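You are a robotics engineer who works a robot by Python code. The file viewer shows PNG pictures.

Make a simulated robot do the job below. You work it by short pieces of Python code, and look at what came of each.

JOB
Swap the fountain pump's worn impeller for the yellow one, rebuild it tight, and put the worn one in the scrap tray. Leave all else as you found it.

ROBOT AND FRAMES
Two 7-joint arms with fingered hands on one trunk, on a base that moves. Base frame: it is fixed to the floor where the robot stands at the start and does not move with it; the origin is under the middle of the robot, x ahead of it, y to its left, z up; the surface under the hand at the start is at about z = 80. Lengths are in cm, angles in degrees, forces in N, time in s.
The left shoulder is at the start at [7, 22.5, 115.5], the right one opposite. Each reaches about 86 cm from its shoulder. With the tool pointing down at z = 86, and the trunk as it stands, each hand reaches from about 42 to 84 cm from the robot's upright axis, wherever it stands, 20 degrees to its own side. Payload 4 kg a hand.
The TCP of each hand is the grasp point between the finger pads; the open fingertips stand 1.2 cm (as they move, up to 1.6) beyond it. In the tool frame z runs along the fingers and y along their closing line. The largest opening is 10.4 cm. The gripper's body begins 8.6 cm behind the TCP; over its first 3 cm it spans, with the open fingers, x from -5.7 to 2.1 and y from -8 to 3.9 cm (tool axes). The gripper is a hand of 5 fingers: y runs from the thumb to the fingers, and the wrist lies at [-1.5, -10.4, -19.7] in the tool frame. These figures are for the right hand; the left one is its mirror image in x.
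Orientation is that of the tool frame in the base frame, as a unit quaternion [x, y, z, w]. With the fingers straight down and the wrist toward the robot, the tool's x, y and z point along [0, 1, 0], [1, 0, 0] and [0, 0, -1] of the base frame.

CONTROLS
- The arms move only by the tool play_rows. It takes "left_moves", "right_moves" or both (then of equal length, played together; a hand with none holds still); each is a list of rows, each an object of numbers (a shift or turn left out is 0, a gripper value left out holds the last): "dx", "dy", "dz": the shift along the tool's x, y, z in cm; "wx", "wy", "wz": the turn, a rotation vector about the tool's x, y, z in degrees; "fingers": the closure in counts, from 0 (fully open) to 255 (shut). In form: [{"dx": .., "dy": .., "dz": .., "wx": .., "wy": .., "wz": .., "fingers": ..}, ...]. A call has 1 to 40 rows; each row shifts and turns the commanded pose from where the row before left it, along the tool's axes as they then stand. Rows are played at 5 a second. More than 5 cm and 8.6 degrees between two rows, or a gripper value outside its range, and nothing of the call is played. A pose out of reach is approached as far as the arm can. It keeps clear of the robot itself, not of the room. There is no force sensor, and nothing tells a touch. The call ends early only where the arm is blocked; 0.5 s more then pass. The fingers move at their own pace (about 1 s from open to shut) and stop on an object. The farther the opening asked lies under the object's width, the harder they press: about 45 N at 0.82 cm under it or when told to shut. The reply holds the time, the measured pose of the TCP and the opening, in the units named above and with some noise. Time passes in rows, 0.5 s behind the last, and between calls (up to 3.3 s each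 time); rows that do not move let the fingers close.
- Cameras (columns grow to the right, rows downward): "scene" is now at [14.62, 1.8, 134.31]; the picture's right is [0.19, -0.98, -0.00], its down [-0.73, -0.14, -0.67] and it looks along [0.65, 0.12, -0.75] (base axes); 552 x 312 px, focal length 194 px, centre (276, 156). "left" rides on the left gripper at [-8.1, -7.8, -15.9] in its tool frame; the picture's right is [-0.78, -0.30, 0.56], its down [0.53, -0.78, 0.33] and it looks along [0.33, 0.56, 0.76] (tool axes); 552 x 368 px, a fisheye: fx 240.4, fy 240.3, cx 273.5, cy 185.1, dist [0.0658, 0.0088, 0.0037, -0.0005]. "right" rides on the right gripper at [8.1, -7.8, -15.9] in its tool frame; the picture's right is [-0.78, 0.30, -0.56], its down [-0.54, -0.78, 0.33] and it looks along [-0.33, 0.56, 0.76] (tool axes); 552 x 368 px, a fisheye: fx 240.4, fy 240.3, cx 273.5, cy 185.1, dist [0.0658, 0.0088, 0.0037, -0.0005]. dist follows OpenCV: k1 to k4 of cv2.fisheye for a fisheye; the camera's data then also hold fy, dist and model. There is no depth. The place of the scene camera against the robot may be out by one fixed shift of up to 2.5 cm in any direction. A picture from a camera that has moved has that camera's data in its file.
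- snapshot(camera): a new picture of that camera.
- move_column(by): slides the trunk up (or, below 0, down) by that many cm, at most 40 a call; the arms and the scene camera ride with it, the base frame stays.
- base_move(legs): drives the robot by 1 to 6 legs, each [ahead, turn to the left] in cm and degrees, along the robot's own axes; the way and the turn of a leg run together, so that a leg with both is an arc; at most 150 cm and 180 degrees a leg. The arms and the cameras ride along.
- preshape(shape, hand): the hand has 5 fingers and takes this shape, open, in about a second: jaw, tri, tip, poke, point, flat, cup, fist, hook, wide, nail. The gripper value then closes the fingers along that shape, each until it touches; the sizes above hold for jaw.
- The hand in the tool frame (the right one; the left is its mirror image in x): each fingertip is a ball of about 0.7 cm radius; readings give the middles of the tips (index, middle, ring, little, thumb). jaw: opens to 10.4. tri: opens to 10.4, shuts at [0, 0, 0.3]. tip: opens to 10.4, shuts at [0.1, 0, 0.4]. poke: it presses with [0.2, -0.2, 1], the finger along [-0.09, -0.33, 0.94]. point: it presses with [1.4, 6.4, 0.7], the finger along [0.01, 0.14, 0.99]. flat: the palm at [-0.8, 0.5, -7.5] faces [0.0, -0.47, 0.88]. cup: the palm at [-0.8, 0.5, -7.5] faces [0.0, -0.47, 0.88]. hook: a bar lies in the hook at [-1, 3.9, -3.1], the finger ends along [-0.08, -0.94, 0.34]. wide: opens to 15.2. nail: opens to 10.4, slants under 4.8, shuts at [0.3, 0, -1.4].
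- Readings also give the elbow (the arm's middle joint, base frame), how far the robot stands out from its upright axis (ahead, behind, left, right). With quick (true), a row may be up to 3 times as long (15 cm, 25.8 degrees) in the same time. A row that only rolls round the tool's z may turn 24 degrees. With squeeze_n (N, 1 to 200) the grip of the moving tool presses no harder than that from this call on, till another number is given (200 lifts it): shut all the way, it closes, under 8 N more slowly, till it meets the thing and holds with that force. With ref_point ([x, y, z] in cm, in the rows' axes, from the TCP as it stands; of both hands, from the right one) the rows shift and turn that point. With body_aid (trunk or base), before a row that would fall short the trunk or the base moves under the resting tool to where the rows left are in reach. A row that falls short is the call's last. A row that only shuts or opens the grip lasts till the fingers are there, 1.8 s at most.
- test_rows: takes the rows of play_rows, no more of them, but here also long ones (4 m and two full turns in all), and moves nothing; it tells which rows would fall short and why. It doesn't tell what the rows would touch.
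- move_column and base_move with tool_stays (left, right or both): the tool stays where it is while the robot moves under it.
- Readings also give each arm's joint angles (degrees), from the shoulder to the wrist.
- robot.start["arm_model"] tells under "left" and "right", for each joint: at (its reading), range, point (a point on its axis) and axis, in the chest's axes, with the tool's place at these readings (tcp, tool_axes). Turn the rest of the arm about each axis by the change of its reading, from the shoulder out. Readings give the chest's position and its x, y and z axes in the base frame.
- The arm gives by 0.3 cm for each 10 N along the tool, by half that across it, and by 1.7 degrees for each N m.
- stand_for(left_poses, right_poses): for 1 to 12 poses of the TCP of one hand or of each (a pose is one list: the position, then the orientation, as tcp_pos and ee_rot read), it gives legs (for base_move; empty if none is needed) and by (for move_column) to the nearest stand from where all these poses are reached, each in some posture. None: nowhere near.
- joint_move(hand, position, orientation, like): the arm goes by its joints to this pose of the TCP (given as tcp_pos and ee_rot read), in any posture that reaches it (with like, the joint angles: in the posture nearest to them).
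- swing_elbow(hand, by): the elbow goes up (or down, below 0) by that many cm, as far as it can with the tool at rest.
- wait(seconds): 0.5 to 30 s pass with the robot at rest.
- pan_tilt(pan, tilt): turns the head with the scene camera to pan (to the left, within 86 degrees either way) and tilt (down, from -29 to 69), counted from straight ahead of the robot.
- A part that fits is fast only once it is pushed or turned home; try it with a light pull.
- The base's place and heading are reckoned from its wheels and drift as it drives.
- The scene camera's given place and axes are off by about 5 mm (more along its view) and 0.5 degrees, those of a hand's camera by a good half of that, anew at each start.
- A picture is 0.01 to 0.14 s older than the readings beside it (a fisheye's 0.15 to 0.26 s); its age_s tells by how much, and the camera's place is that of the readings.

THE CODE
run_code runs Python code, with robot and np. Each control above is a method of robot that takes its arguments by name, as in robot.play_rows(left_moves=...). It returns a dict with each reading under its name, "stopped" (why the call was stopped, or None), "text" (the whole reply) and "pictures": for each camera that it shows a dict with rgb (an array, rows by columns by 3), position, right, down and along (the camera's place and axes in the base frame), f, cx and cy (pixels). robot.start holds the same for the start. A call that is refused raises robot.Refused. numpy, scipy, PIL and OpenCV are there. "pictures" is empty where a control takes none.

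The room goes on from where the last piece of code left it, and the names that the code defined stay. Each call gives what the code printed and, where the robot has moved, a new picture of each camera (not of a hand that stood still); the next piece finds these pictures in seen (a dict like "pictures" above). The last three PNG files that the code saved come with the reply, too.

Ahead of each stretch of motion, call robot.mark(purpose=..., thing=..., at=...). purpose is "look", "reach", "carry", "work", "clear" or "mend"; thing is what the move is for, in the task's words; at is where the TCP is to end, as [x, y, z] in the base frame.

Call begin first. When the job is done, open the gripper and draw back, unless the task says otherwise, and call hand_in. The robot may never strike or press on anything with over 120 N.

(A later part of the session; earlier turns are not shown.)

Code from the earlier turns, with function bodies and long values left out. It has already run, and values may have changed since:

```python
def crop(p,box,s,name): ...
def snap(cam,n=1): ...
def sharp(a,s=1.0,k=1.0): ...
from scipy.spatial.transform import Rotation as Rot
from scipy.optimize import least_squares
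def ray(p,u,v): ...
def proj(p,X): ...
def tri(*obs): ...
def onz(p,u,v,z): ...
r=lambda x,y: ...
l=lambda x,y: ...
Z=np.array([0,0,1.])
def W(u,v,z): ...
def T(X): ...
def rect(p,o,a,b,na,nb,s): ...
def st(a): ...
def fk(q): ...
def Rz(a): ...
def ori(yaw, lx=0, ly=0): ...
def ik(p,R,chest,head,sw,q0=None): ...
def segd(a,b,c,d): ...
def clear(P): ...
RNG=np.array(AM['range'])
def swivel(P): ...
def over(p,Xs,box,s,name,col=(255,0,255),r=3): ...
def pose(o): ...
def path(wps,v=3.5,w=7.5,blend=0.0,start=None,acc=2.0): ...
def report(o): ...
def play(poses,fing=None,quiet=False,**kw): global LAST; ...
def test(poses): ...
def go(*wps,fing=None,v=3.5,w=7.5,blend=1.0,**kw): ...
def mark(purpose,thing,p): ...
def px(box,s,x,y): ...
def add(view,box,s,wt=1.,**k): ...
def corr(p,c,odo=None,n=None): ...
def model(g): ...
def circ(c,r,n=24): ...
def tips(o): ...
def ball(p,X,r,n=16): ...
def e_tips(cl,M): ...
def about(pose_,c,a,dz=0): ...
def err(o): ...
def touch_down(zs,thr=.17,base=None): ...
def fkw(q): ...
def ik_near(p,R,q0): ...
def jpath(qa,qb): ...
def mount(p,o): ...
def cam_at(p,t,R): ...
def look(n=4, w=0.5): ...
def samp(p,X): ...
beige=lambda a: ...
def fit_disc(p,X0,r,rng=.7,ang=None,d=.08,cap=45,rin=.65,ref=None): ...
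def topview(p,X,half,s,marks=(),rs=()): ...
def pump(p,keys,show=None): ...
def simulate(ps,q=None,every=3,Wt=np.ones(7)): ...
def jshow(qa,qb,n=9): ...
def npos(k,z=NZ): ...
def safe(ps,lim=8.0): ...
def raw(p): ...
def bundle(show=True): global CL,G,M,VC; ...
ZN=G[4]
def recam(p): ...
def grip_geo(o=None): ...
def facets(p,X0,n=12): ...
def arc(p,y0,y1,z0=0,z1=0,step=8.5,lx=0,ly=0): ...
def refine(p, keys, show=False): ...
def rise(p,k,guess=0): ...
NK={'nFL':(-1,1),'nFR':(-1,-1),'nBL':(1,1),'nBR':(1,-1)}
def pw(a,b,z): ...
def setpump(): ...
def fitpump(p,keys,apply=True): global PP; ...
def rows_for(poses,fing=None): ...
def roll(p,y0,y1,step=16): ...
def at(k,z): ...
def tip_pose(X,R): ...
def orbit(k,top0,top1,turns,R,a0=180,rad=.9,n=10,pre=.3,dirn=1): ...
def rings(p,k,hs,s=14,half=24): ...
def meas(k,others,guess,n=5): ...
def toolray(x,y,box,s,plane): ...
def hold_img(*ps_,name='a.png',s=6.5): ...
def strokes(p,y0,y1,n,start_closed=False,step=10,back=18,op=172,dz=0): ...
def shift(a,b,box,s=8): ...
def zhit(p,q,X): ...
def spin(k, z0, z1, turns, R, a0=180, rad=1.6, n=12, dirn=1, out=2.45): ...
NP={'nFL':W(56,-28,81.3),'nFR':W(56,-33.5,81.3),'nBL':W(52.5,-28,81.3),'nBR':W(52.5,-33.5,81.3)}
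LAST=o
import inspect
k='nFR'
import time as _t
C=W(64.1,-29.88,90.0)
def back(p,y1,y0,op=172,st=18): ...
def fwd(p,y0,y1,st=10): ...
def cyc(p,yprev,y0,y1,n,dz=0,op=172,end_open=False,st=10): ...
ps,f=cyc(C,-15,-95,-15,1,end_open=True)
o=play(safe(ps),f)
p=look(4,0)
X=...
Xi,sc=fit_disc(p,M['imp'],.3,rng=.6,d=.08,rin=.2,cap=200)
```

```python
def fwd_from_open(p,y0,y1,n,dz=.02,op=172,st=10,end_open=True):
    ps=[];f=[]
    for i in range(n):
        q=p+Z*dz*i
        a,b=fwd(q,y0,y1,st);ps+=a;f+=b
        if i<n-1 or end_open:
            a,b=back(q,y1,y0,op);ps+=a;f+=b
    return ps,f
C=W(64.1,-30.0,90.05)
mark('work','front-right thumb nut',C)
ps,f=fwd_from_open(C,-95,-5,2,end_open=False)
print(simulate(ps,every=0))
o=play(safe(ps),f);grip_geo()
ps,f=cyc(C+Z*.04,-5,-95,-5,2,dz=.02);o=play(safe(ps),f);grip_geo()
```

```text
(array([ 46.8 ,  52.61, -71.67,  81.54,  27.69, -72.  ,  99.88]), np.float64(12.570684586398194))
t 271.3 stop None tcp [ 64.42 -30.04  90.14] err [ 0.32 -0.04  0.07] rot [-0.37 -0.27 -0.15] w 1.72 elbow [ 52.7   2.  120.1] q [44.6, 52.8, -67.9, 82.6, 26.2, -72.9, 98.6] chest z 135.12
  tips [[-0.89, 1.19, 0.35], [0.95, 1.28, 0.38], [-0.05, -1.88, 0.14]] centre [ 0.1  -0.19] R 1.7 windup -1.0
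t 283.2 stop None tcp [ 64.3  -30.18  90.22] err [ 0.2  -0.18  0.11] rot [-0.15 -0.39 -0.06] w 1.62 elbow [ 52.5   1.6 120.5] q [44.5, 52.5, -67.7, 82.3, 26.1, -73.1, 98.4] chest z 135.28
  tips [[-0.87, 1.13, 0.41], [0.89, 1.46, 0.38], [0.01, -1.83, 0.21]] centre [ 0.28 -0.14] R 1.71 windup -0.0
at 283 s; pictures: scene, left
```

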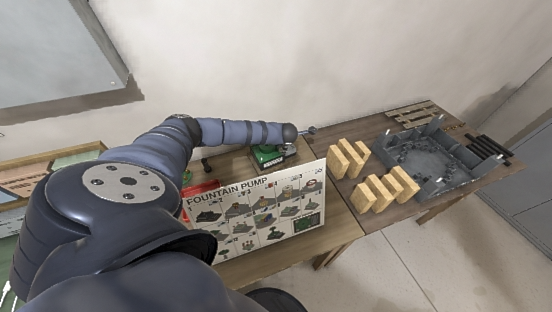

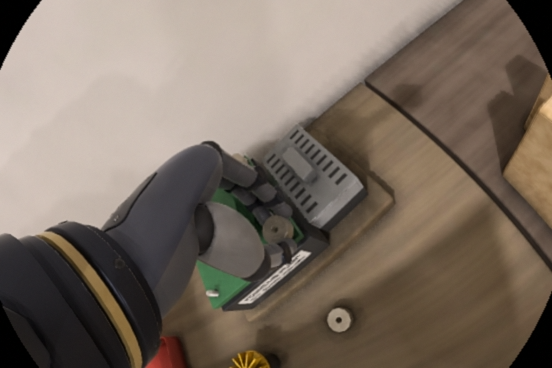

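```python
C=W(64.15,-29.95,90.12)
mark('work','front-right thumb nut',C+Z*.12)
ps,f=cyc(C,-5,-95,-5,2,dz=.025);o=play(safe(ps),f);grip_geo()
ps,f=cyc(C+Z*.05,-5,-95,-5,2,dz=.025);o=play(safe(ps),f);grip_geo()
ps,f=cyc(C+Z*.1,-5,-95,-5,2,dz=.025,end_open=True);o=play(safe(ps),f)
p=look(4,0)
for k_ in ['nFR','nBR']:
    X,sc=fit_disc(p,M[k_],1.25);print(k_,T(X),T(M[k_]),sc,proj(p,X))
Xi,sc=fit_disc(p,M['imp'],.3,rng=.6,d=.08,rin=.2,cap=200);print(T(Xi),sc)
crop(p,(220,150,340,270),8,'a.png')
```

```text
t 295.5 stop None tcp [ 64.24 -29.93  90.27] err [0.09 0.02 0.12] rot [-0.09 -0.07  0.26] w 1.5 elbow [ 52.8   1.6 120.4] q [44.7, 52.7, -67.8, 82.6, 26.6, -73.5, 98.5] chest z 135.21
  tips [[-0.89, 1.35, 0.37], [0.89, 1.46, 0.38], [0.07, -1.68, 0.31]] centre [ 0.09 -0.01] R 1.67 windup 1.0
t 307.5 stop None tcp [ 64.26 -29.95  90.29] err [0.11 0.   0.09] rot [-0.28 -0.2   0.17] w 1.59 elbow [ 53.    1.3 121.1] q [46.8, 53.3, -71.4, 82.6, 27.5, -72.4, 100.2] chest z 135.43
  tips [[-0.9, 1.25, 0.42], [0.89, 1.46, 0.38], [0.05, -1.78, 0.37]] centre [ 0.16 -0.08] R 1.7 windup 1.0
t 320.8 stop None tcp [ 64.13 -29.98  90.39] err [-0.02 -0.03  0.14] rot [ 0.    0.   -0.11] w 3.43 elbow [ 54.6   5.9 124.9] q [49.5, 63.8, -79.6, 84.3, 38.2, -36.5, 59.9] chest z 135.41
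t 322.1 stop None tcp [ 64.07 -30.02  90.54] err [-0.08 -0.07  0.3 ] rot [-0.23  0.04  0.1 ] w 3.43 elbow [ 54.8   4.7 125. ] q [52.8, 62.3, -81.2, 67.5, 114.8, -30.8, -49.6] chest z 135.37
nFR [ 64.35 -30.26  90.19] [ 64.09 -29.85  90.19] 6.496671545468787 [[275.73 227.64]]
nBR [ 73.83 -28.79  90.19] [ 73.62 -28.52  90.19] 6.870322253738089 [[208.41 290.8 ]]
[ 54.56 -17.09  85.19] 13.187315201454837
at 322 s; pictures: scene, left, a.png
```

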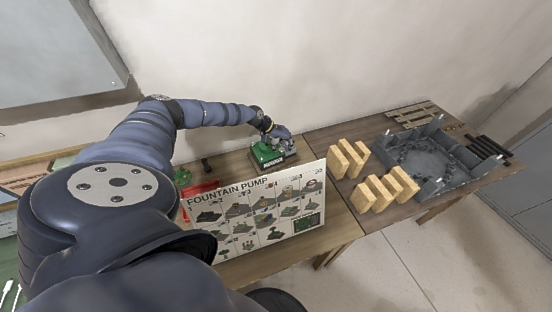

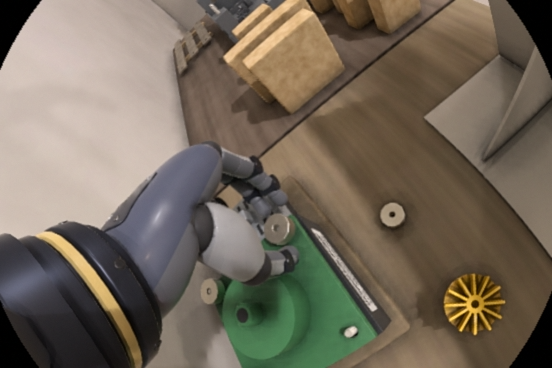

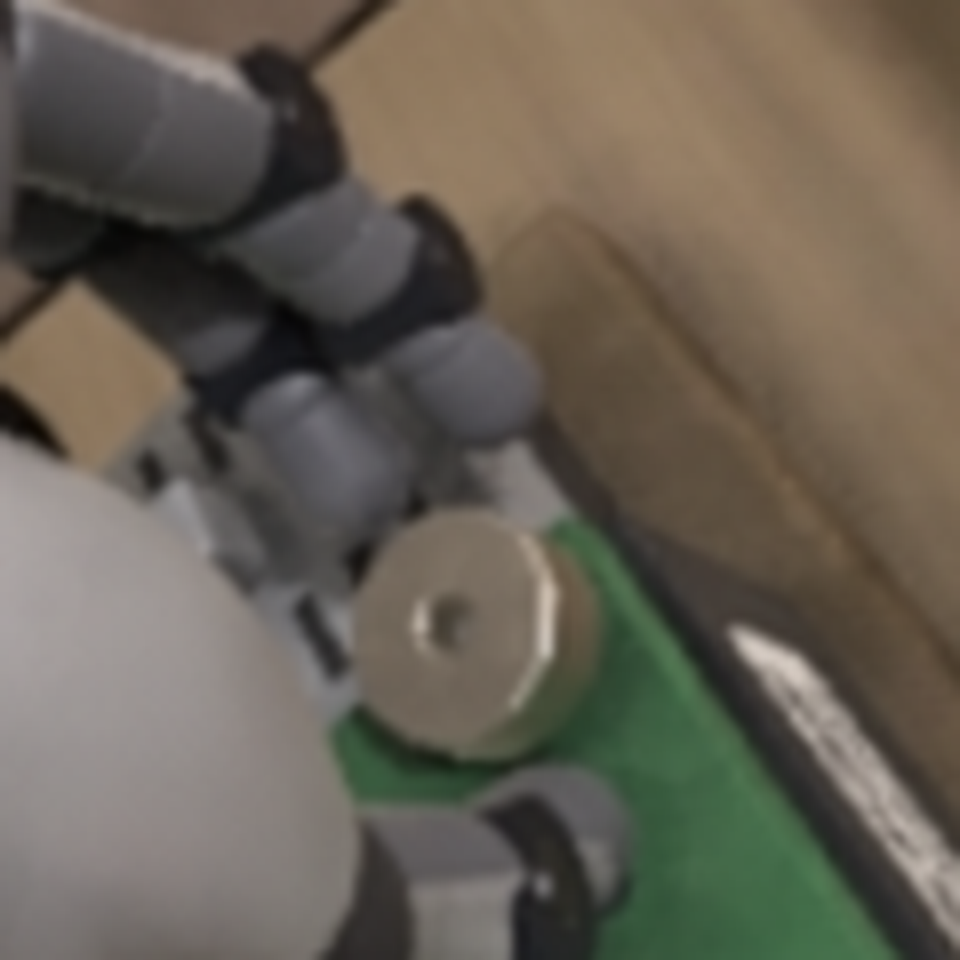

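```python
C=W(64.18,-30.0,90.22)
mark('work','front-right thumb nut',C+Z*.5)
ps,f=fwd_from_open(C,-95,-5,2,dz=.025,end_open=False);o=play(safe(ps),f);grip_geo()
p0=look(3,0)
o=play([(C+Z*.3,ori(-5)),(C+Z*.6,ori(-5))],255);grip_geo()
p1=look(3,0)
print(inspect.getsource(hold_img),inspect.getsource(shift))
hold_img(p0,p1)
```

```text
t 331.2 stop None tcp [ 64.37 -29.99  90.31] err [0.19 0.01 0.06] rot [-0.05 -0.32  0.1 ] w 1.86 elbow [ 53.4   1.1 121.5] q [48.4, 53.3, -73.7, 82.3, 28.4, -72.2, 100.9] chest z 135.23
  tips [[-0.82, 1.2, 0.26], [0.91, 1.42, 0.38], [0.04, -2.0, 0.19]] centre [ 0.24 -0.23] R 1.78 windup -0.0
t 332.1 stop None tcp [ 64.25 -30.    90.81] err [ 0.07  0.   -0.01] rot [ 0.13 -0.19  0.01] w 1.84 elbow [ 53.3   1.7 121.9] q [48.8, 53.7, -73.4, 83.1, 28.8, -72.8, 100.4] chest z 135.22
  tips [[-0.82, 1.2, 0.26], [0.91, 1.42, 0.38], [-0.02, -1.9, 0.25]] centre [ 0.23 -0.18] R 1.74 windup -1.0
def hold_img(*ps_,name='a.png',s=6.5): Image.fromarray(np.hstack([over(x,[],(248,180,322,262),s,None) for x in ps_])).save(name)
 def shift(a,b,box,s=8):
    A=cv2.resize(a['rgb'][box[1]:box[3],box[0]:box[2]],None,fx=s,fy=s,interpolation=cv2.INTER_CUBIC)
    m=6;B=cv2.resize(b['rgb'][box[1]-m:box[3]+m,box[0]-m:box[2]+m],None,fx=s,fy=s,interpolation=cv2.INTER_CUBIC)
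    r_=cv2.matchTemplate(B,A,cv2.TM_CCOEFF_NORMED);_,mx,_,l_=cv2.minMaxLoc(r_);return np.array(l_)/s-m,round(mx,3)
at 332 s; pictures: scene, left, a.png
```

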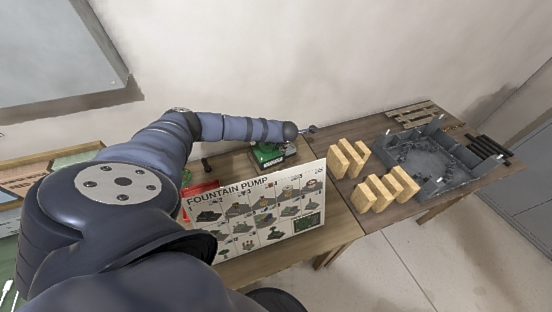

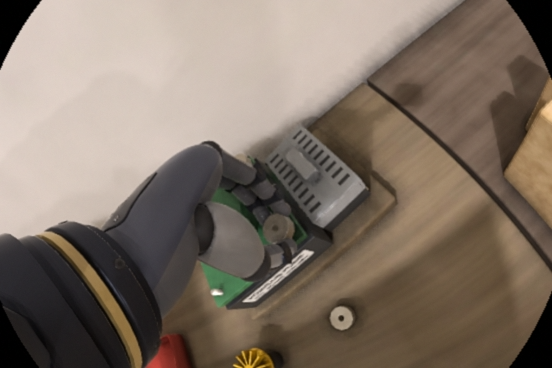

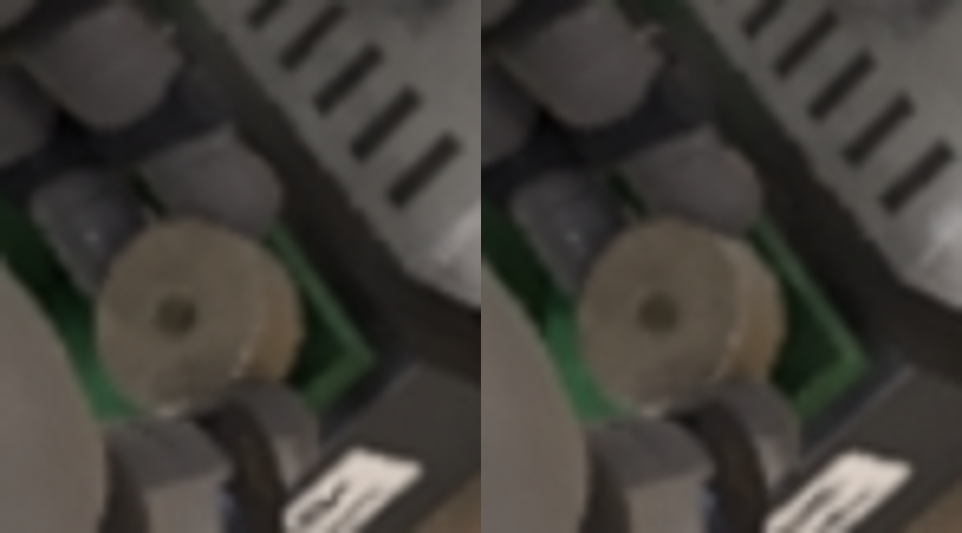

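```python
mark('carry','front-right thumb nut',C+Z*2.4)
o=play(path([(C+Z*2.4,ori(-5))],v=.7),255);grip_geo()
p2=look(3,0);hold_img(p1,p2)
print(NP, T(NP['nFR']))
for yaw in (-60,-80,-95):
    D=W(56,-33.5,81.05)
    ps=path([(W(59,-32.3,92.5),ori(-35)),(W(56,-33.5,87),ori(yaw)),(D,ori(yaw))],blend=1)
    print(yaw,len(ps),simulate(ps,every=4))
```

```text
t 333.2 stop None tcp [ 64.05 -30.14  92.6 ] err [-0.13 -0.14 -0.02] rot [ 0.07 -0.09  0.01] w 1.81 elbow [ 53.4   1.7 122.4] q [49.8, 55.0, -72.5, 85.8, 29.8, -75.1, 99.6] chest z 135.23
  tips [[-0.82, 1.2, 0.26], [0.91, 1.42, 0.38], [-0.02, -1.9, 0.25]] centre [ 0.23 -0.18] R 1.74 windup -1.0
{'nFL': array([ 60.99, -14.15,  81.3 ]), 'nFR': array([ 62.27, -19.5 ,  81.3 ]), 'nBL': array([ 57.59, -14.97,  81.3 ]), 'nBR': array([ 58.87, -20.32,  81.3 ])} [ 56.  -33.5  81.3]
[ 63.6 -30.3  92.6] e 0.0 clr 12.7 elbow [ 54.   2. 123.] [ 50.  56. -73.  87.  30. -73.  98.]
[ 59.  -32.3  92. ] e 0.0 clr 10.6 elbow [ 54.   4. 123.] [ 49.  59. -77.  94.  28. -58.  82.]
[ 56.1 -33.4  85.5] e 0.0 clr 10.9 elbow [ 53.   3. 121.] [ 47.  56. -83.  85.  27. -36.  65.]
[ 56.  -33.5  81. ] e 0.0 clr 10.6 elbow [ 52.   1. 119.] [ 43.  51. -83.  76.  24. -30.  66.]
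-60 11 (array([ 43.26,  50.74, -82.82,  76.45,  23.69, -30.27,  66.46]), np.float64(10.274395892576766))
[ 63.5 -30.3  92.6] e 0.0 clr 12.7 elbow [ 54.   2. 123.] [ 50.  56. -73.  87.  29. -73.  98.]
[ 58.9 -32.3  92. ] e 0.01 clr 10.7 elbow [ 54.   4. 123.] [ 49.  59. -77.  94.  28. -56.  80.]
[ 56.9 -33.2  88.6] e 0.0 clr 12.8 elbow [ 54.   4. 124.] [ 51.  60. -85.  87.  38. -31.  51.]
[ 56.  -33.5  81. ] e 0.0 clr 13.1 elbow [ 53.   0. 121.] [ 52.  52. -96.  71.  53. -13.  29.]
-80 13 (array([ 51.89,  51.65, -95.89,  71.06,  53.25, -13.33,  29.3 ]), np.float64(10.732400968704951))
[ 63.5 -30.3  92.6] e 0.0 clr 12.7 elbow [ 54.   2. 123.] [ 50.  56. -73.  87.  29. -73.  98.]
[ 59.  -32.3  92.1] e 0.01 clr 10.8 elbow [ 54.   4. 124.] [ 49.  59. -77.  94.  28. -56.  80.]
[ 57.4 -32.9  89.5] e 0.01 clr 13.4 elbow [ 55.   4. 124.] [ 52.  61. -85.  88.  40. -31.  49.]
[ 56.1 -33.5  85.7] e 0.02 clr 15.8 elbow [ 54.   1. 124.] [ 58.  56. -98.  75.  96. -17. -22.]
[ 56.  -33.5  81. ] e 0.01 clr 14.1 elbow [ 53.   0. 121.] [ 49.  51. -90.  65. 108. -17. -40.]
-95 15 (array([ 49.34,  50.62, -89.74,  64.7 , 107.95, -17.02, -40.01]), np.float64(10.830866747527528))
at 333 s; pictures: scene, left, a.png
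```

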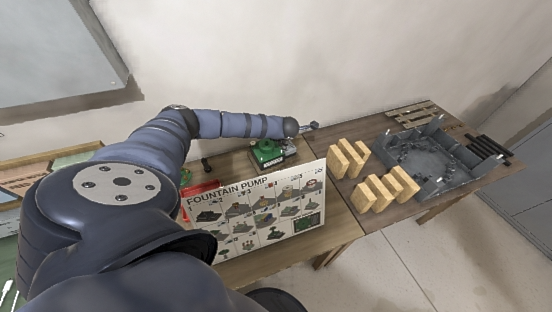

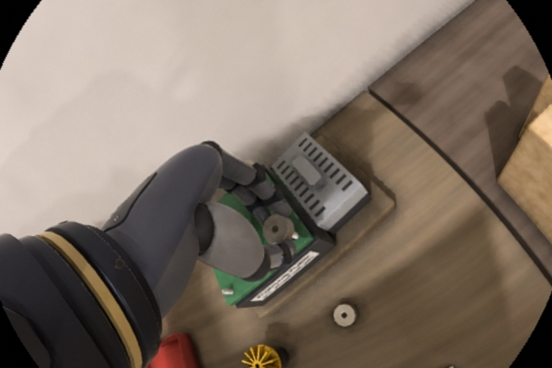

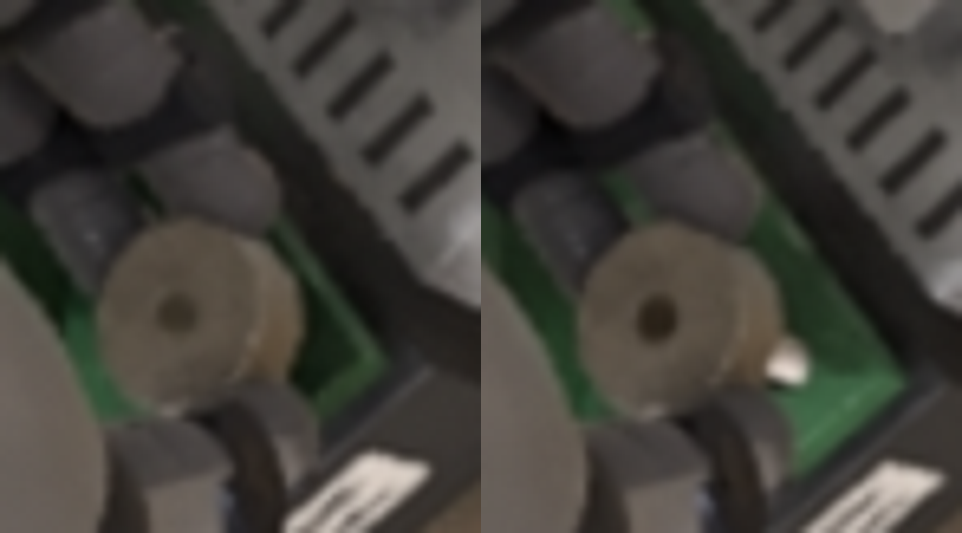

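```python
D=W(56,-33.5,81.1)
mark('carry','front-right thumb nut',D)
ps=path([(W(58.5,-32.5,92.5),ori(-40)),(W(56,-33.5,87),ori(-65)),(D+Z*1.2,ori(-65))],blend=1)+[(D+Z*.5,ori(-65)),(D,ori(-65))]
o=play(safe(ps),255);grip_geo()
p=look(3,0);hold_img(p2,p)
```

```text
t 336.1 stop None tcp [ 55.86 -33.68  81.15] err [-0.14 -0.18  0.05] rot [-0.01  0.11  0.04] w 1.8 elbow [ 52.1   1.  119.8] q [44.7, 51.2, -84.5, 75.4, 28.3, -26.3, 59.3] chest z 135.18
  tips [[-0.89, 1.29, 0.32], [0.77, 1.42, 0.33], [0.12, -1.84, 0.34]] centre [ 0.06 -0.13] R 1.71 windup 3.0
at 336 s; pictures: scene, left, a.png
```

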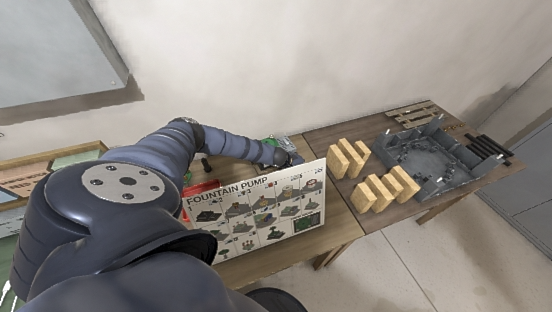

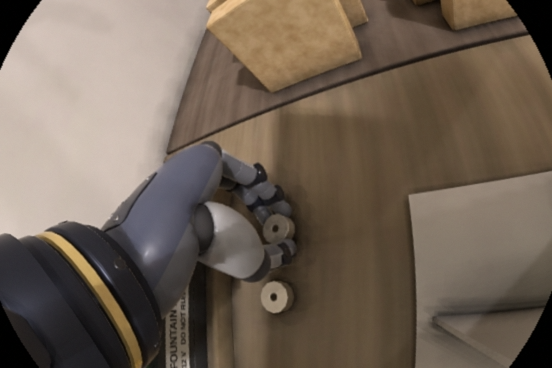

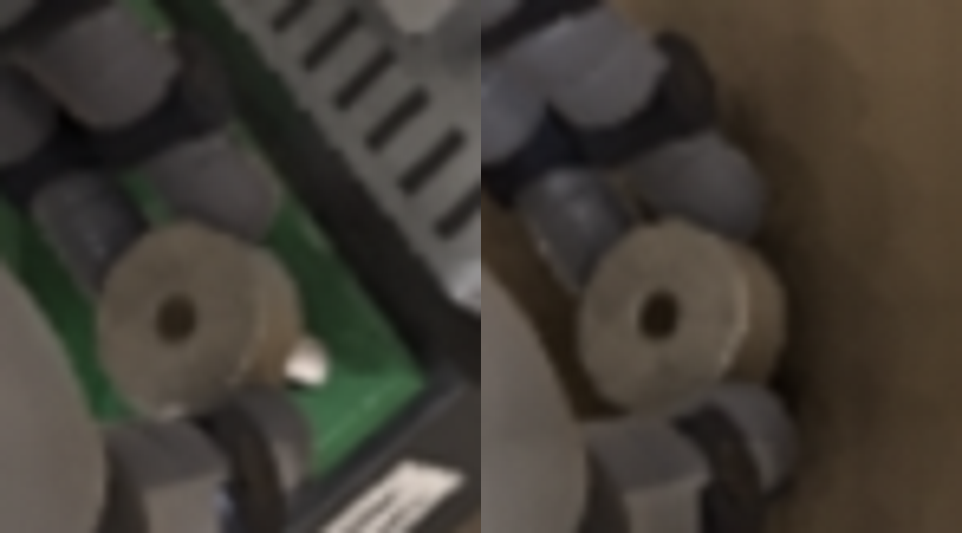

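```python
NP['nFR']=W(55.85,-33.6,81.2)
PP=np.array([68.32,-24.55,7.9]);setpump()
for kk in NK: print(kk,T(M[kk]))
B=at('nBL',90.0)
ps=path([(W(56,-33.5,88),ori(-65)),(W(60,-30,95),ori(-65)),(B+Z*5,ori(-75)),(B+Z*2.5,ori(-75))],blend=1.2)
q,mc=simulate(ps,every=3)
ps2,f=fwd_from_open(B,-75,20,1)
print();q2,mc=simulate(ps2,q=q,every=2)
print()
B=at('nBR',90.0)
for yaw in range(-130,61,15):
    r=robot.test_rows(left_moves=rows_for([(W(56,-33.5,95),ori(-65)),(B+Z*5,ori(yaw)),(B,ori(yaw))],255))
    print(yaw,r['text'][:200].replace('\n',' '))
```

```text
nFL [ 62.89 -20.45  90.19]
nFR [ 64.22 -29.98  90.19]
nBL [ 72.42 -19.12  90.19]
nBR [ 73.75 -28.65  90.19]
[ 56.  -33.5  82.8] e 0.0 clr 11.5 elbow [ 53.   2. 120.] [ 46.  53. -85.  79.  29. -28.  59.]
[ 58.4 -31.4  92.1] e 0.01 clr 14.4 elbow [ 55.   6. 126.] [ 55.  66. -86.  93.  42. -34.  50.]
[ 65.2 -25.5  95. ] e 0.02 clr 21.8 elbow [ 55.  11. 130.] [ 60.  76. -90.  89.  69. -24.  19.]
[ 72.3 -19.3  94. ] e 0.0 clr 23.4 elbow [ 55.  12. 130.] [ 53.  78. -85.  73. 118. -25. -38.]
[ 72.4 -19.1  92.5] e 0.0 clr 22.8 elbow [ 55.  12. 129.] [ 51.  76. -84.  71. 122. -24. -43.]

[ 72.4 -19.1  90. ] e 0.01 clr 21.7 elbow [ 55.  11. 128.] [ 48.  73. -83.  67. 126. -23. -48.]
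[ 72.4 -19.1  90. ] e 0.0 clr 23.1 elbow [ 55.  10. 130.] [  61.   75. -102.   74.   94.  -13.    0.]
[ 72.4 -19.1  90. ] e 0.01 clr 21.6 elbow [ 55.  11. 129.] [ 55.  75. -94.  80.  44. -24.  63.]
[ 72.4 -19.1  90. ] e 0.01 clr 20.3 elbow [ 55.  10. 128.] [ 53.  73. -89.  83.  34. -40.  86.]
[ 72.4 -19.1  90. ] e 0.0 clr 19.5 elbow [ 55.   8. 127.] [ 53.  69. -87.  82.  35. -56. 101.]
[ 72.4 -19.1  90. ] e 0.0 clr 19.1 elbow [ 55.   5. 126.] [ 54.  64. -85.  78.  39. -69. 112.]
[ 72.4 -19.1  90. ] e 0.0 clr 19.1 elbow [ 55.   5. 125.] [ 54.  62. -84.  76.  40. -72. 115.]
[ 72.4 -19.1  90. ] e 0.0 clr 19.5 elbow [ 55.   8. 127.] [ 53.  69. -87.  82.  35. -56. 101.]
[ 72.4 -19.1  90. ] e 0.0 clr 21.1 elbow [ 55.  11. 129.] [ 53.  74. -91.  81.  39. -29.  73.]
[ 72.4 -19.1  90. ] e 1.67 clr 23.1 elbow [ 55.  10. 130.] [  61.   75. -102.   73.   99.  -12.   -6.]
[ 72.4 -19.1  90. ] e 0.01 clr 21.8 elbow [ 55.  11. 128.] [ 49.  73. -85.  67. 128. -22. -49.]

-130 left hand would fall short: row 2, 3 (row 2: the arm is stretched; short by 2.1 cm and 8.0 degrees; the last pose is in reach with the trunk moved by -20.0 cm; with body_aid the robot looks for a plac
-115 left hand would fall short: row 2, 3 (row 2: the arm is stretched; short by 0.4 cm and 1.0 degrees; the last pose is in reach with the trunk moved by -10.0 cm; with body_aid the robot looks for a plac
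-100 every row is in reach left fingertips at the last pose, as now bent (base frame): [[77.6, -12.0, 89.8], [79.3, -12.1, 89.7], [80.9, -10.2, 96.7], [82.1, -10.0, 97.1], [78.4, -8.8, 89.8]]
-85 every row is in reach left fingertips at the last pose, as now bent (base frame): [[77.9, -12.1, 89.8], [79.6, -11.8, 89.7], [80.6, -9.5, 96.7], [81.7, -9.1, 97.1], [77.9, -8.9, 89.8]]
-70 every row is in reach left fingertips at the last pose, as now bent (base frame): [[78.3, -12.2, 89.8], [79.8, -11.4, 89.7], [80.3, -9.0, 96.7], [81.2, -8.3, 97.1], [77.4, -9.1, 89.8]]
-55 every row is in reach left fingertips at the last pose, as now bent (base frame): [[78.7, -12.2, 89.8], [80.0, -11.0, 89.7], [79.7, -8.6, 96.7], [80.5, -7.6, 97.1], [77.0, -9.4, 89.8]]
-40 every row is in reach left fingertips at the last pose, as now bent (base frame): [[79.1, -12.1, 89.8], [80.0, -10.6, 89.7], [79.1, -8.3, 96.7], [79.6, -7.2, 97.1], [76.7, -9.8, 89.8]]
-25 every row is in reach left fingertips at the last pose, as now bent (base frame): [[79.4, -11.8, 89.8], [79.9, -10.2, 89.7], [78.5, -8.2, 96.7], [78.6, -7.0, 97.1], [76.5, -10.2, 89.8]]
-10 every row is in reach left fingertips at the last pose, as now bent (base frame): [[79.6, -11.5, 89.8], [79.7, -9.8, 89.7], [77.8, -8.2, 96.7], [77.7, -7.1, 97.1], [76.5, -10.7, 89.8]]
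5 every row is in reach left fingertips at the last pose, as now bent (base frame): [[79.8, -11.2, 89.8], [79.5, -9.5, 89.7], [77.2, -8.5, 96.7], [76.7, -7.4, 97.1], [76.6, -11.2, 89.8]]
20 every row is in reach left fingertips at the last pose, as now bent (base frame): [[79.9, -10.8, 89.8], [79.1, -9.3, 89.7], [76.7, -8.8, 96.7], [75.9, -7.9, 97.1], [76.7, -11.7, 89.8]]
35 every row is in reach left fingertips at the last pose, as now bent (base frame): [[79.9, -10.4, 89.8], [78.7, -9.1, 89.7], [76.3, -9.4, 96.7], [75.3, -8.6, 97.1], [77.1, -12.1, 89.8]]
50 every row is in reach left fingertips at the last pose, as now bent (base frame): [[79.7, -10.0, 89.8], [78.3, -9.1, 89.7], [76.0, -10.0, 96.7], [74.9, -9.5, 97.1], [77.4, -12.4, 89.8]]
at 336 s; pictures: scene
```

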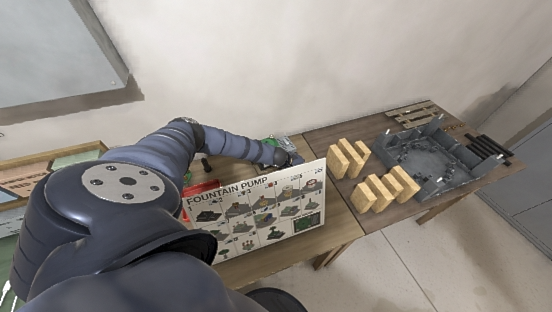

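```python
print(RNG.T); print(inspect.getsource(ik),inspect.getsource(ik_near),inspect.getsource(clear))
def q_at(p,R,ez,q0=None):
    Rc=np.array(LAST['chest axes']).T;ch=np.array(LAST['chest position']);pc=Rc.T@(p-ch);Rt=Rc.T@R
    def res(q):
        a,B,P=fk(q);return np.r_[pc-a,Rot.from_matrix(Rt@B.T).as_rotvec()*20,((Rc@P[3]+ch)[2]-ez)*.3]
    s=least_squares(res,np.clip(np.array(LAST['left_joint angles'] if q0 is None else q0,float),RNG[:,0]+.1,RNG[:,1]-.1),bounds=(RNG[:,0],RNG[:,1]))
    return s.x,np.linalg.norm(s.fun)
for kk,y0,y1 in (('nBL',-75,20),('nBR',-10,50)):
  for ez in (116,120,124):
    B=at(kk,90.);q,e=q_at(B,ori(y0),ez);print(kk,ez,q.round(0),round(e,2))
    simulate(roll(B,y0,y1,10),q=q,every=3)
```

```text
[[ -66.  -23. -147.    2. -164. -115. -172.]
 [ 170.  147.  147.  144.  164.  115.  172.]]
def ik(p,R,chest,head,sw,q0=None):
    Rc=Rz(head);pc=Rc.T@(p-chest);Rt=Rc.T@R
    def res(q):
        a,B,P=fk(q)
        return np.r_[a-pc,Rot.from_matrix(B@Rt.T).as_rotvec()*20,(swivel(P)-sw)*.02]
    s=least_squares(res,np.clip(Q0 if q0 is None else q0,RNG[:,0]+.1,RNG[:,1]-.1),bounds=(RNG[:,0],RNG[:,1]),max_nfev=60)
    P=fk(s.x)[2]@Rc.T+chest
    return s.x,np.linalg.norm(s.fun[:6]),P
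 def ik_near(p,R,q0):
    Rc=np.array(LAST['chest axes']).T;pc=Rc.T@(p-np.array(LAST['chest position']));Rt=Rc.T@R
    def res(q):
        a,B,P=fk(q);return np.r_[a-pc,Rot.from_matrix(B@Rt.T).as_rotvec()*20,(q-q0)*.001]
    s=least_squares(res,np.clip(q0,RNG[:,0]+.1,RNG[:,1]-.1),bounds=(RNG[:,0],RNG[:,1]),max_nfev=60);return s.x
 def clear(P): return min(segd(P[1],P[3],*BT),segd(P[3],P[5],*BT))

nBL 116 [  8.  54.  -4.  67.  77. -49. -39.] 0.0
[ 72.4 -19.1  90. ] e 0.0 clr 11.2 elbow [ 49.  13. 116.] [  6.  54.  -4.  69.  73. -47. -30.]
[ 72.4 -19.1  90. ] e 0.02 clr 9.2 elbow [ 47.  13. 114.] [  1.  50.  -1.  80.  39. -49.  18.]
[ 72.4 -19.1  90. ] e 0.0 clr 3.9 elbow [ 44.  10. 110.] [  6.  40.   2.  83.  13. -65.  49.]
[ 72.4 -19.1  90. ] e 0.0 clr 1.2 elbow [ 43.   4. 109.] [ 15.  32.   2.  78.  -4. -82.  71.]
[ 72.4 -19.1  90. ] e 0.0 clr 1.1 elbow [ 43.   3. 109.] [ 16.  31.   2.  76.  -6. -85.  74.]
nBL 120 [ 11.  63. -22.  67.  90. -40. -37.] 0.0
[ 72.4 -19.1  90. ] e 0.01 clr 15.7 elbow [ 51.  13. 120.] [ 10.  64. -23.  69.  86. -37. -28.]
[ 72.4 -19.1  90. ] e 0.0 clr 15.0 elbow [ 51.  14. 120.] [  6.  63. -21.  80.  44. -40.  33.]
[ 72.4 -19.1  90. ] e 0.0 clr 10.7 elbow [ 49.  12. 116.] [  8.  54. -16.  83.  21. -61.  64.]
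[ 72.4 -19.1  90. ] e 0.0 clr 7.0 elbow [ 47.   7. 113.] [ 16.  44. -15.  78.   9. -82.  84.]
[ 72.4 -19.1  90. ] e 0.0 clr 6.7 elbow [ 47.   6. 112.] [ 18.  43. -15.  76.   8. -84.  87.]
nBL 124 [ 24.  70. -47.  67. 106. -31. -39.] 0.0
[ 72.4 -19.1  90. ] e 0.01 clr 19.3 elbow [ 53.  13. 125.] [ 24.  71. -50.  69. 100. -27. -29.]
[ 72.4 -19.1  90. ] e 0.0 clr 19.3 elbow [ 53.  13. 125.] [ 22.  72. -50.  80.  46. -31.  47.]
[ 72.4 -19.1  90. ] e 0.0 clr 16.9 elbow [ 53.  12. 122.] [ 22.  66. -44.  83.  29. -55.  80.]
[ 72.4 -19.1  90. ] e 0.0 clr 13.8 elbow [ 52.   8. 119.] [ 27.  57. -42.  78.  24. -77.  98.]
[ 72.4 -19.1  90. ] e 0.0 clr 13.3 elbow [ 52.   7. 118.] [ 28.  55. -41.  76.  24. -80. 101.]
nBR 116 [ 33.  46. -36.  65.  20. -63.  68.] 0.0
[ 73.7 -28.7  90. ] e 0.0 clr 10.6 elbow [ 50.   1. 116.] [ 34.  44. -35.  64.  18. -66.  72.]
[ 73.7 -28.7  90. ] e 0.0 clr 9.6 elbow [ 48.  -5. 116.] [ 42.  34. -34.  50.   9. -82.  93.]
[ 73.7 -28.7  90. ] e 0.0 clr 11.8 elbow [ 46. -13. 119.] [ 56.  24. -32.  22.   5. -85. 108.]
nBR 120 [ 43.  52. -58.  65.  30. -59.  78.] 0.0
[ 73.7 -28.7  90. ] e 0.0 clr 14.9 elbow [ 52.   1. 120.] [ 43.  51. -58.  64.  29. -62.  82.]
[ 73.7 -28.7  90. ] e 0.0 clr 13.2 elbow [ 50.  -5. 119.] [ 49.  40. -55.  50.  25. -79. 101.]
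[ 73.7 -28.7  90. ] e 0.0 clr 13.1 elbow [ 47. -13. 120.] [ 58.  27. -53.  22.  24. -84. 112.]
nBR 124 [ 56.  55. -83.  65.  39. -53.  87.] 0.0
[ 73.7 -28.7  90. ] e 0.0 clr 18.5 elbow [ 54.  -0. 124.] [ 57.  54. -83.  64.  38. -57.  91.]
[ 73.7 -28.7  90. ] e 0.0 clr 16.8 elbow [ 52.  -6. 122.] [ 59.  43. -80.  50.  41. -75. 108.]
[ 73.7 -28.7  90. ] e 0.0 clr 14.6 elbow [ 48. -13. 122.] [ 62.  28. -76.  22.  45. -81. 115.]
at 336 s; pictures: none, as the robot has not moved
```

```python
k='nBL';B=at(k,90.0)
mark('clear','front-right thumb nut',W(56,-33.5,88))
o=play([(D,ori(-65))],172)
mark('reach','back-left thumb nut',B+Z*3)
ps=path([(W(56,-33.5,88),ori(-65)),(W(60,-29,95.5),ori(-65)),(B+Z*5.5,ori(-70)),(B+Z*3,ori(-72))],blend=1.2)
o=play(safe(ps),172)
p=look(4,0)
for k_ in ['nBL','nBR']:
    X,sc=fit_disc(p,M[k_],1.25);print(k_,T(X),T(M[k_]),sc,proj(p,X))
Xi,sc=fit_disc(p,M['imp'],.3,rng=.6,d=.08,rin=.2,cap=200);print(T(Xi),sc,proj(p,Xi))
over(p,circ(M[k],1.27)+[M['nFL'],M['nFR']],(200,130,460,330),4,'a.png',r=2)
```

```text
t 337.7 stop None tcp [ 55.87 -33.65  81.12] err [-0.13 -0.15  0.02] rot [0.11 0.01 0.04] w 3.07 elbow [ 52.1   1.  119.8] q [44.7, 51.2, -84.5, 75.5, 28.2, -26.4, 59.4] chest z 135.15
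t 340.5 stop None tcp [ 72.53 -19.46  93.27] err [ 0.11 -0.34  0.27] rot [-0.12  0.22 -0.18] w 3.59 elbow [ 54.7  11.7 129.6] q [50.6, 76.8, -82.8, 71.9, 115.6, -23.5, -34.5] chest z 135.4
nBL [ 72.36 -19.2   90.19] [ 72.42 -19.12  90.19] 7.0604405887664425 [[296.69 236.18]]
nBR [ 73.66 -28.74  90.19] [ 73.75 -28.65  90.19] 5.7351029532945 [[278.65 153.11]]
[ 54.58 -17.2   85.19] 13.126019497152939 [[497.06 222.4 ]]
at 341 s; pictures: scene, left, a.png
```

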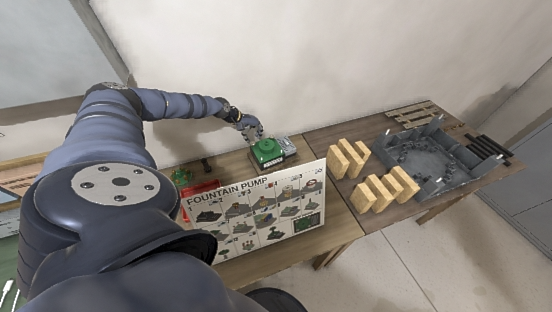

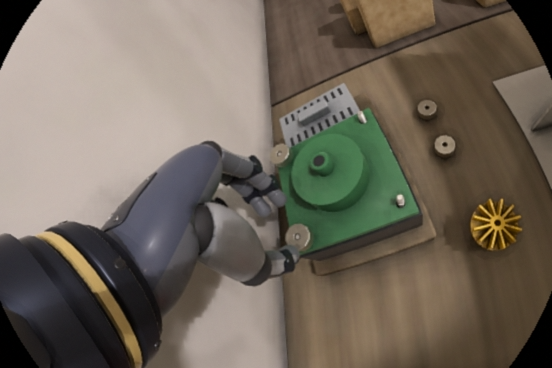

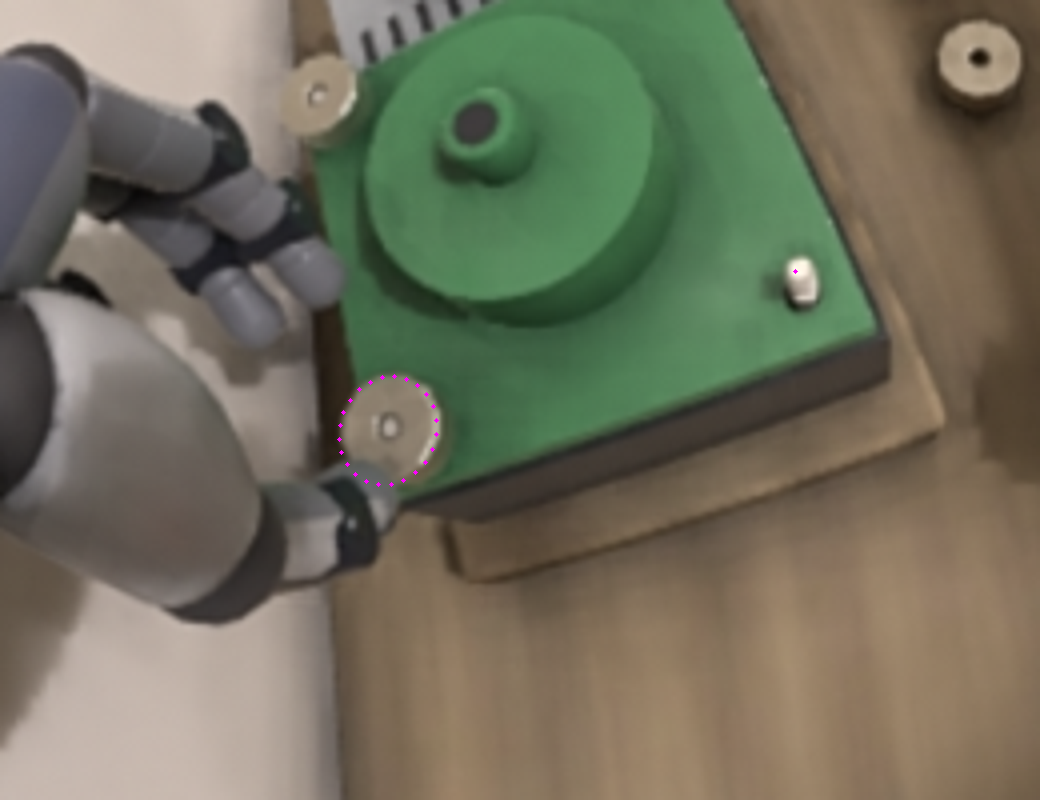

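```python
B=W(72.36,-19.15,90.0)
mark('reach','back-left thumb nut',B)
o=robot.swing_elbow(hand='left',by=-5.5);LAST=o;report(o)
o=play(safe(path([(B,ori(-72))],v=1.2)),172)
p=look(3,0)
X,sc=fit_disc(p,M[k],1.25);print(T(X),sc,facets(p,M[k]))
Xi,sc=fit_disc(p,M['imp'],.3,rng=.6,d=.08,rin=.2,cap=200);print(T(Xi),sc,proj(p,Xi))
over(p,circ(X,1.27)+sum([ball(p,x,.7) for x in tips(o)[[0,1,4]]],[]),(220,150,340,270),8,'a.png',r=2)
```

```text
t 342.3 stop None tcp [ 72.58 -19.33  93.2 ] err [ 0.16 -0.2   0.2 ] rot [-0.    0.11 -0.18] w 3.59 elbow [ 53.3  13.7 124.3] q [17.9, 71.8, -36.5, 72.3, 95.6, -33.9, -27.8] chest z 135.06
t 343.4 stop None tcp [ 72.46 -19.22  90.11] err [ 0.1  -0.07  0.11] rot [-0.01  0.34 -0.03] w 3.59 elbow [ 52.7  12.6 122.9] q [17.5, 67.7, -36.4, 67.8, 96.3, -32.8, -32.1] chest z 135.08
[ 72.3  -18.92  90.19] 6.8176773158900525 (array([ 72.3 , -18.92,  90.19]), np.float64(10.6), np.float64(0.01))
[ 54.77 -17.05  85.19] 13.605510759652342 [[503.7  214.57]]
at 343 s; pictures: scene, left, a.png
```

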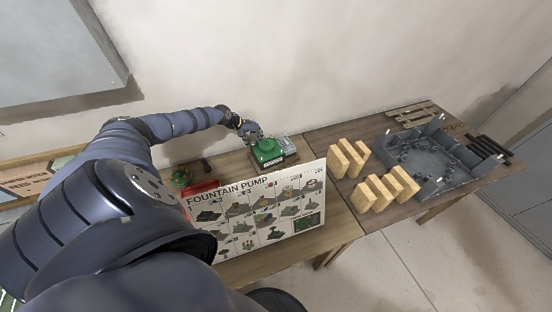

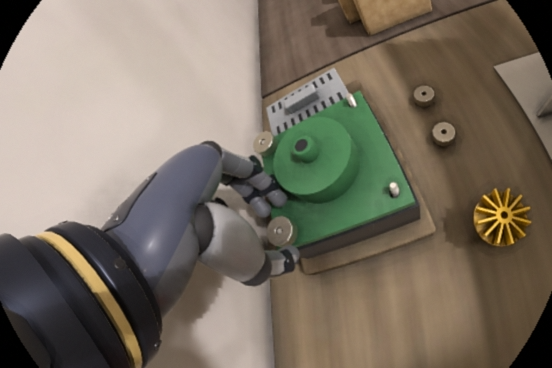

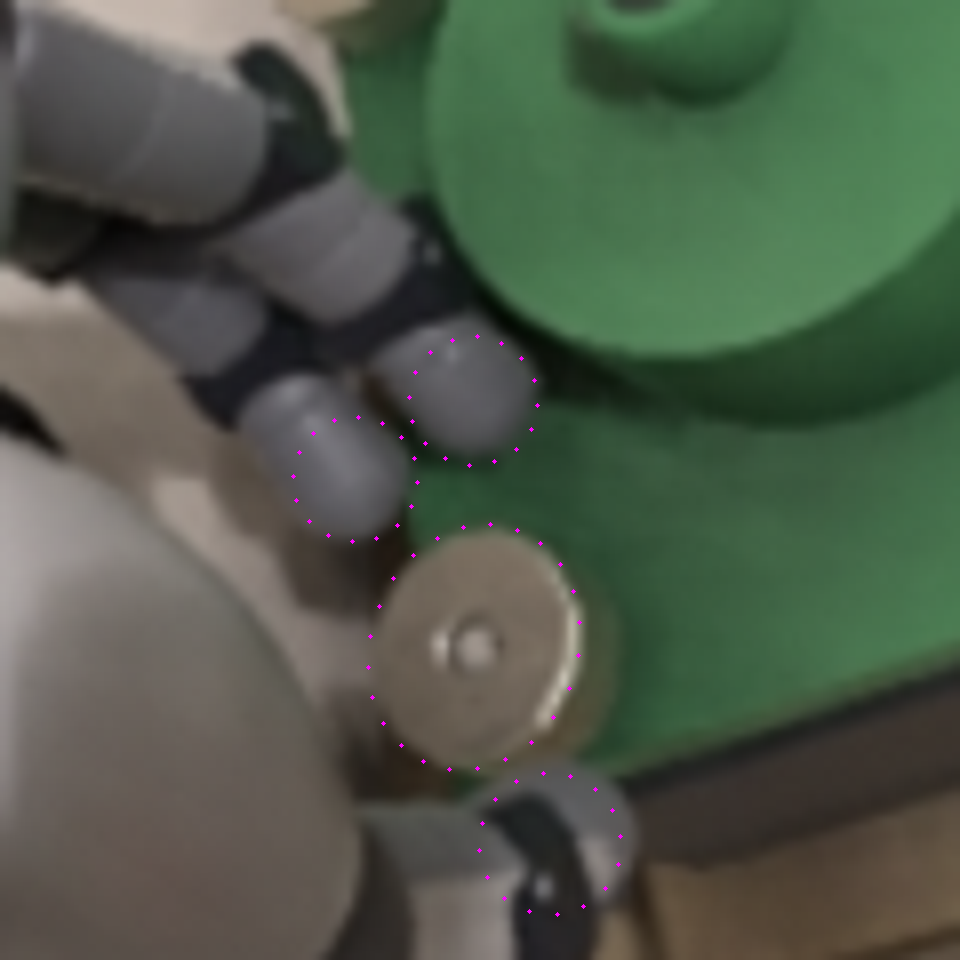

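```python
B=W(72.3,-19.03,89.98)
mark('work','back-left thumb nut',B)
ps,f=fwd(B,-72,15,9);print(simulate(ps,every=0))
o=play(safe(ps),f);grip_geo()
ps,f=cyc(B,15,-72,15,1);o=play(safe(ps),f);grip_geo()
```

```text
(array([ 20.47,  52.12, -28.9 ,  78.22,  18.31, -79.47,  92.1 ]), np.float64(10.842352176654131))
t 346.3 stop None tcp [ 72.29 -19.07  90.12] err [-0.01 -0.04  0.14] rot [-0.08 -0.08  0.16] w 1.7 elbow [ 50.1   7.7 116.4] q [20.6, 52.2, -28.9, 78.3, 18.3, -79.7, 92.2] chest z 135.08
  tips [[-0.94, 1.53, 0.41], [0.87, 1.52, 0.37], [0.02, -1.66, 0.25]] centre [-0.04  0.06] R 1.72 windup 1.0
t 352.3 stop None tcp [ 72.39 -19.18  90.16] err [ 0.09 -0.15  0.18] rot [-0.32 -0.17  0.16] w 1.61 elbow [ 50.9   7.9 117.6] q [23.2, 54.7, -35.0, 78.1, 21.4, -78.1, 95.5] chest z 135.3
  tips [[-0.89, 1.32, 0.38], [0.87, 1.52, 0.37], [0.02, -1.66, 0.25]] centre [0.15 0.01] R 1.67 windup 1.0
at 352 s; pictures: scene, left
```

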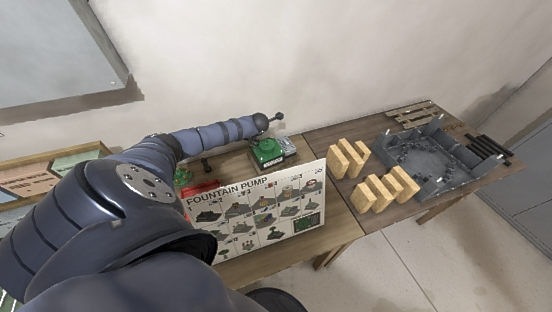

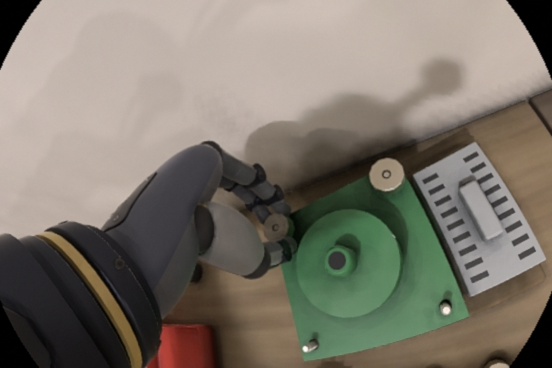

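```python
B=W(72.33,-19.06,90.03)
mark('work','back-left thumb nut',B+Z*.12)
yp=15
for i in range(2):
    ps,f=cyc(B+Z*.05*i,yp,-72,20,2,dz=.025);yp=20;o=play(safe(ps),f);grip_geo()
ps,f=cyc(B+Z*.1,yp,-72,20,1,end_open=True);o=play(safe(ps),f)
p=look(4,0)
for k_ in ['nBL','nBR']:
    X,sc=fit_disc(p,M[k_],1.25);print(k_,T(X),T(M[k_]),sc,proj(p,X))
Xi,sc=fit_disc(p,M['imp'],.3,rng=.6,d=.08,rin=.2,cap=200);print(T(Xi),sc)
crop(p,(220,150,340,270),8,'a.png')
```

```text
t 365.1 stop None tcp [ 72.4  -19.15  90.31] err [ 0.07 -0.09  0.25] rot [0.   0.   0.19] w 1.47 elbow [ 51.9   6.6 119.1] q [29.4, 56.2, -44.1, 76.3, 25.7, -80.0, 102.1] chest z 135.3
  tips [[-0.89, 1.33, 0.57], [0.96, 1.63, 0.43], [0.02, -1.66, 0.25]] centre [0.27 0.05] R 1.73 windup -0.0
t 377.4 stop None tcp [ 72.38 -19.17  90.3 ] err [ 0.05 -0.11  0.19] rot [ 0.09 -0.24  0.19] w 1.61 elbow [ 52.3   6.5 120.2] q [33.2, 57.9, -51.1, 76.2, 28.3, -78.7, 105.0] chest z 135.34
  tips [[-0.93, 1.27, 0.42], [1.05, 1.48, 0.45], [0.03, -1.67, 0.24]] centre [0.2  0.01] R 1.69 windup -1.0
t 386.4 stop None tcp [ 72.35 -19.13  90.31] err [ 0.02 -0.07  0.18] rot [-0.23 -0.01 -0.07] w 3.44 elbow [ 54.   12.1 126.4] q [35.0, 73.2, -65.4, 68.6, 111.8, -24.1, -36.3] chest z 135.19
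nBL [ 72.5  -19.26  90.19] [ 72.42 -19.12  90.19] 6.748268460650874 [[276.23 226.43]]
nBR [ 73.68 -28.83  90.19] [ 73.75 -28.65  90.19] 5.854707289151193 [[261.78 137.98]]
[ 54.56 -17.11  85.19] 13.412041519064616
at 386 s; pictures: scene, left, a.png
```

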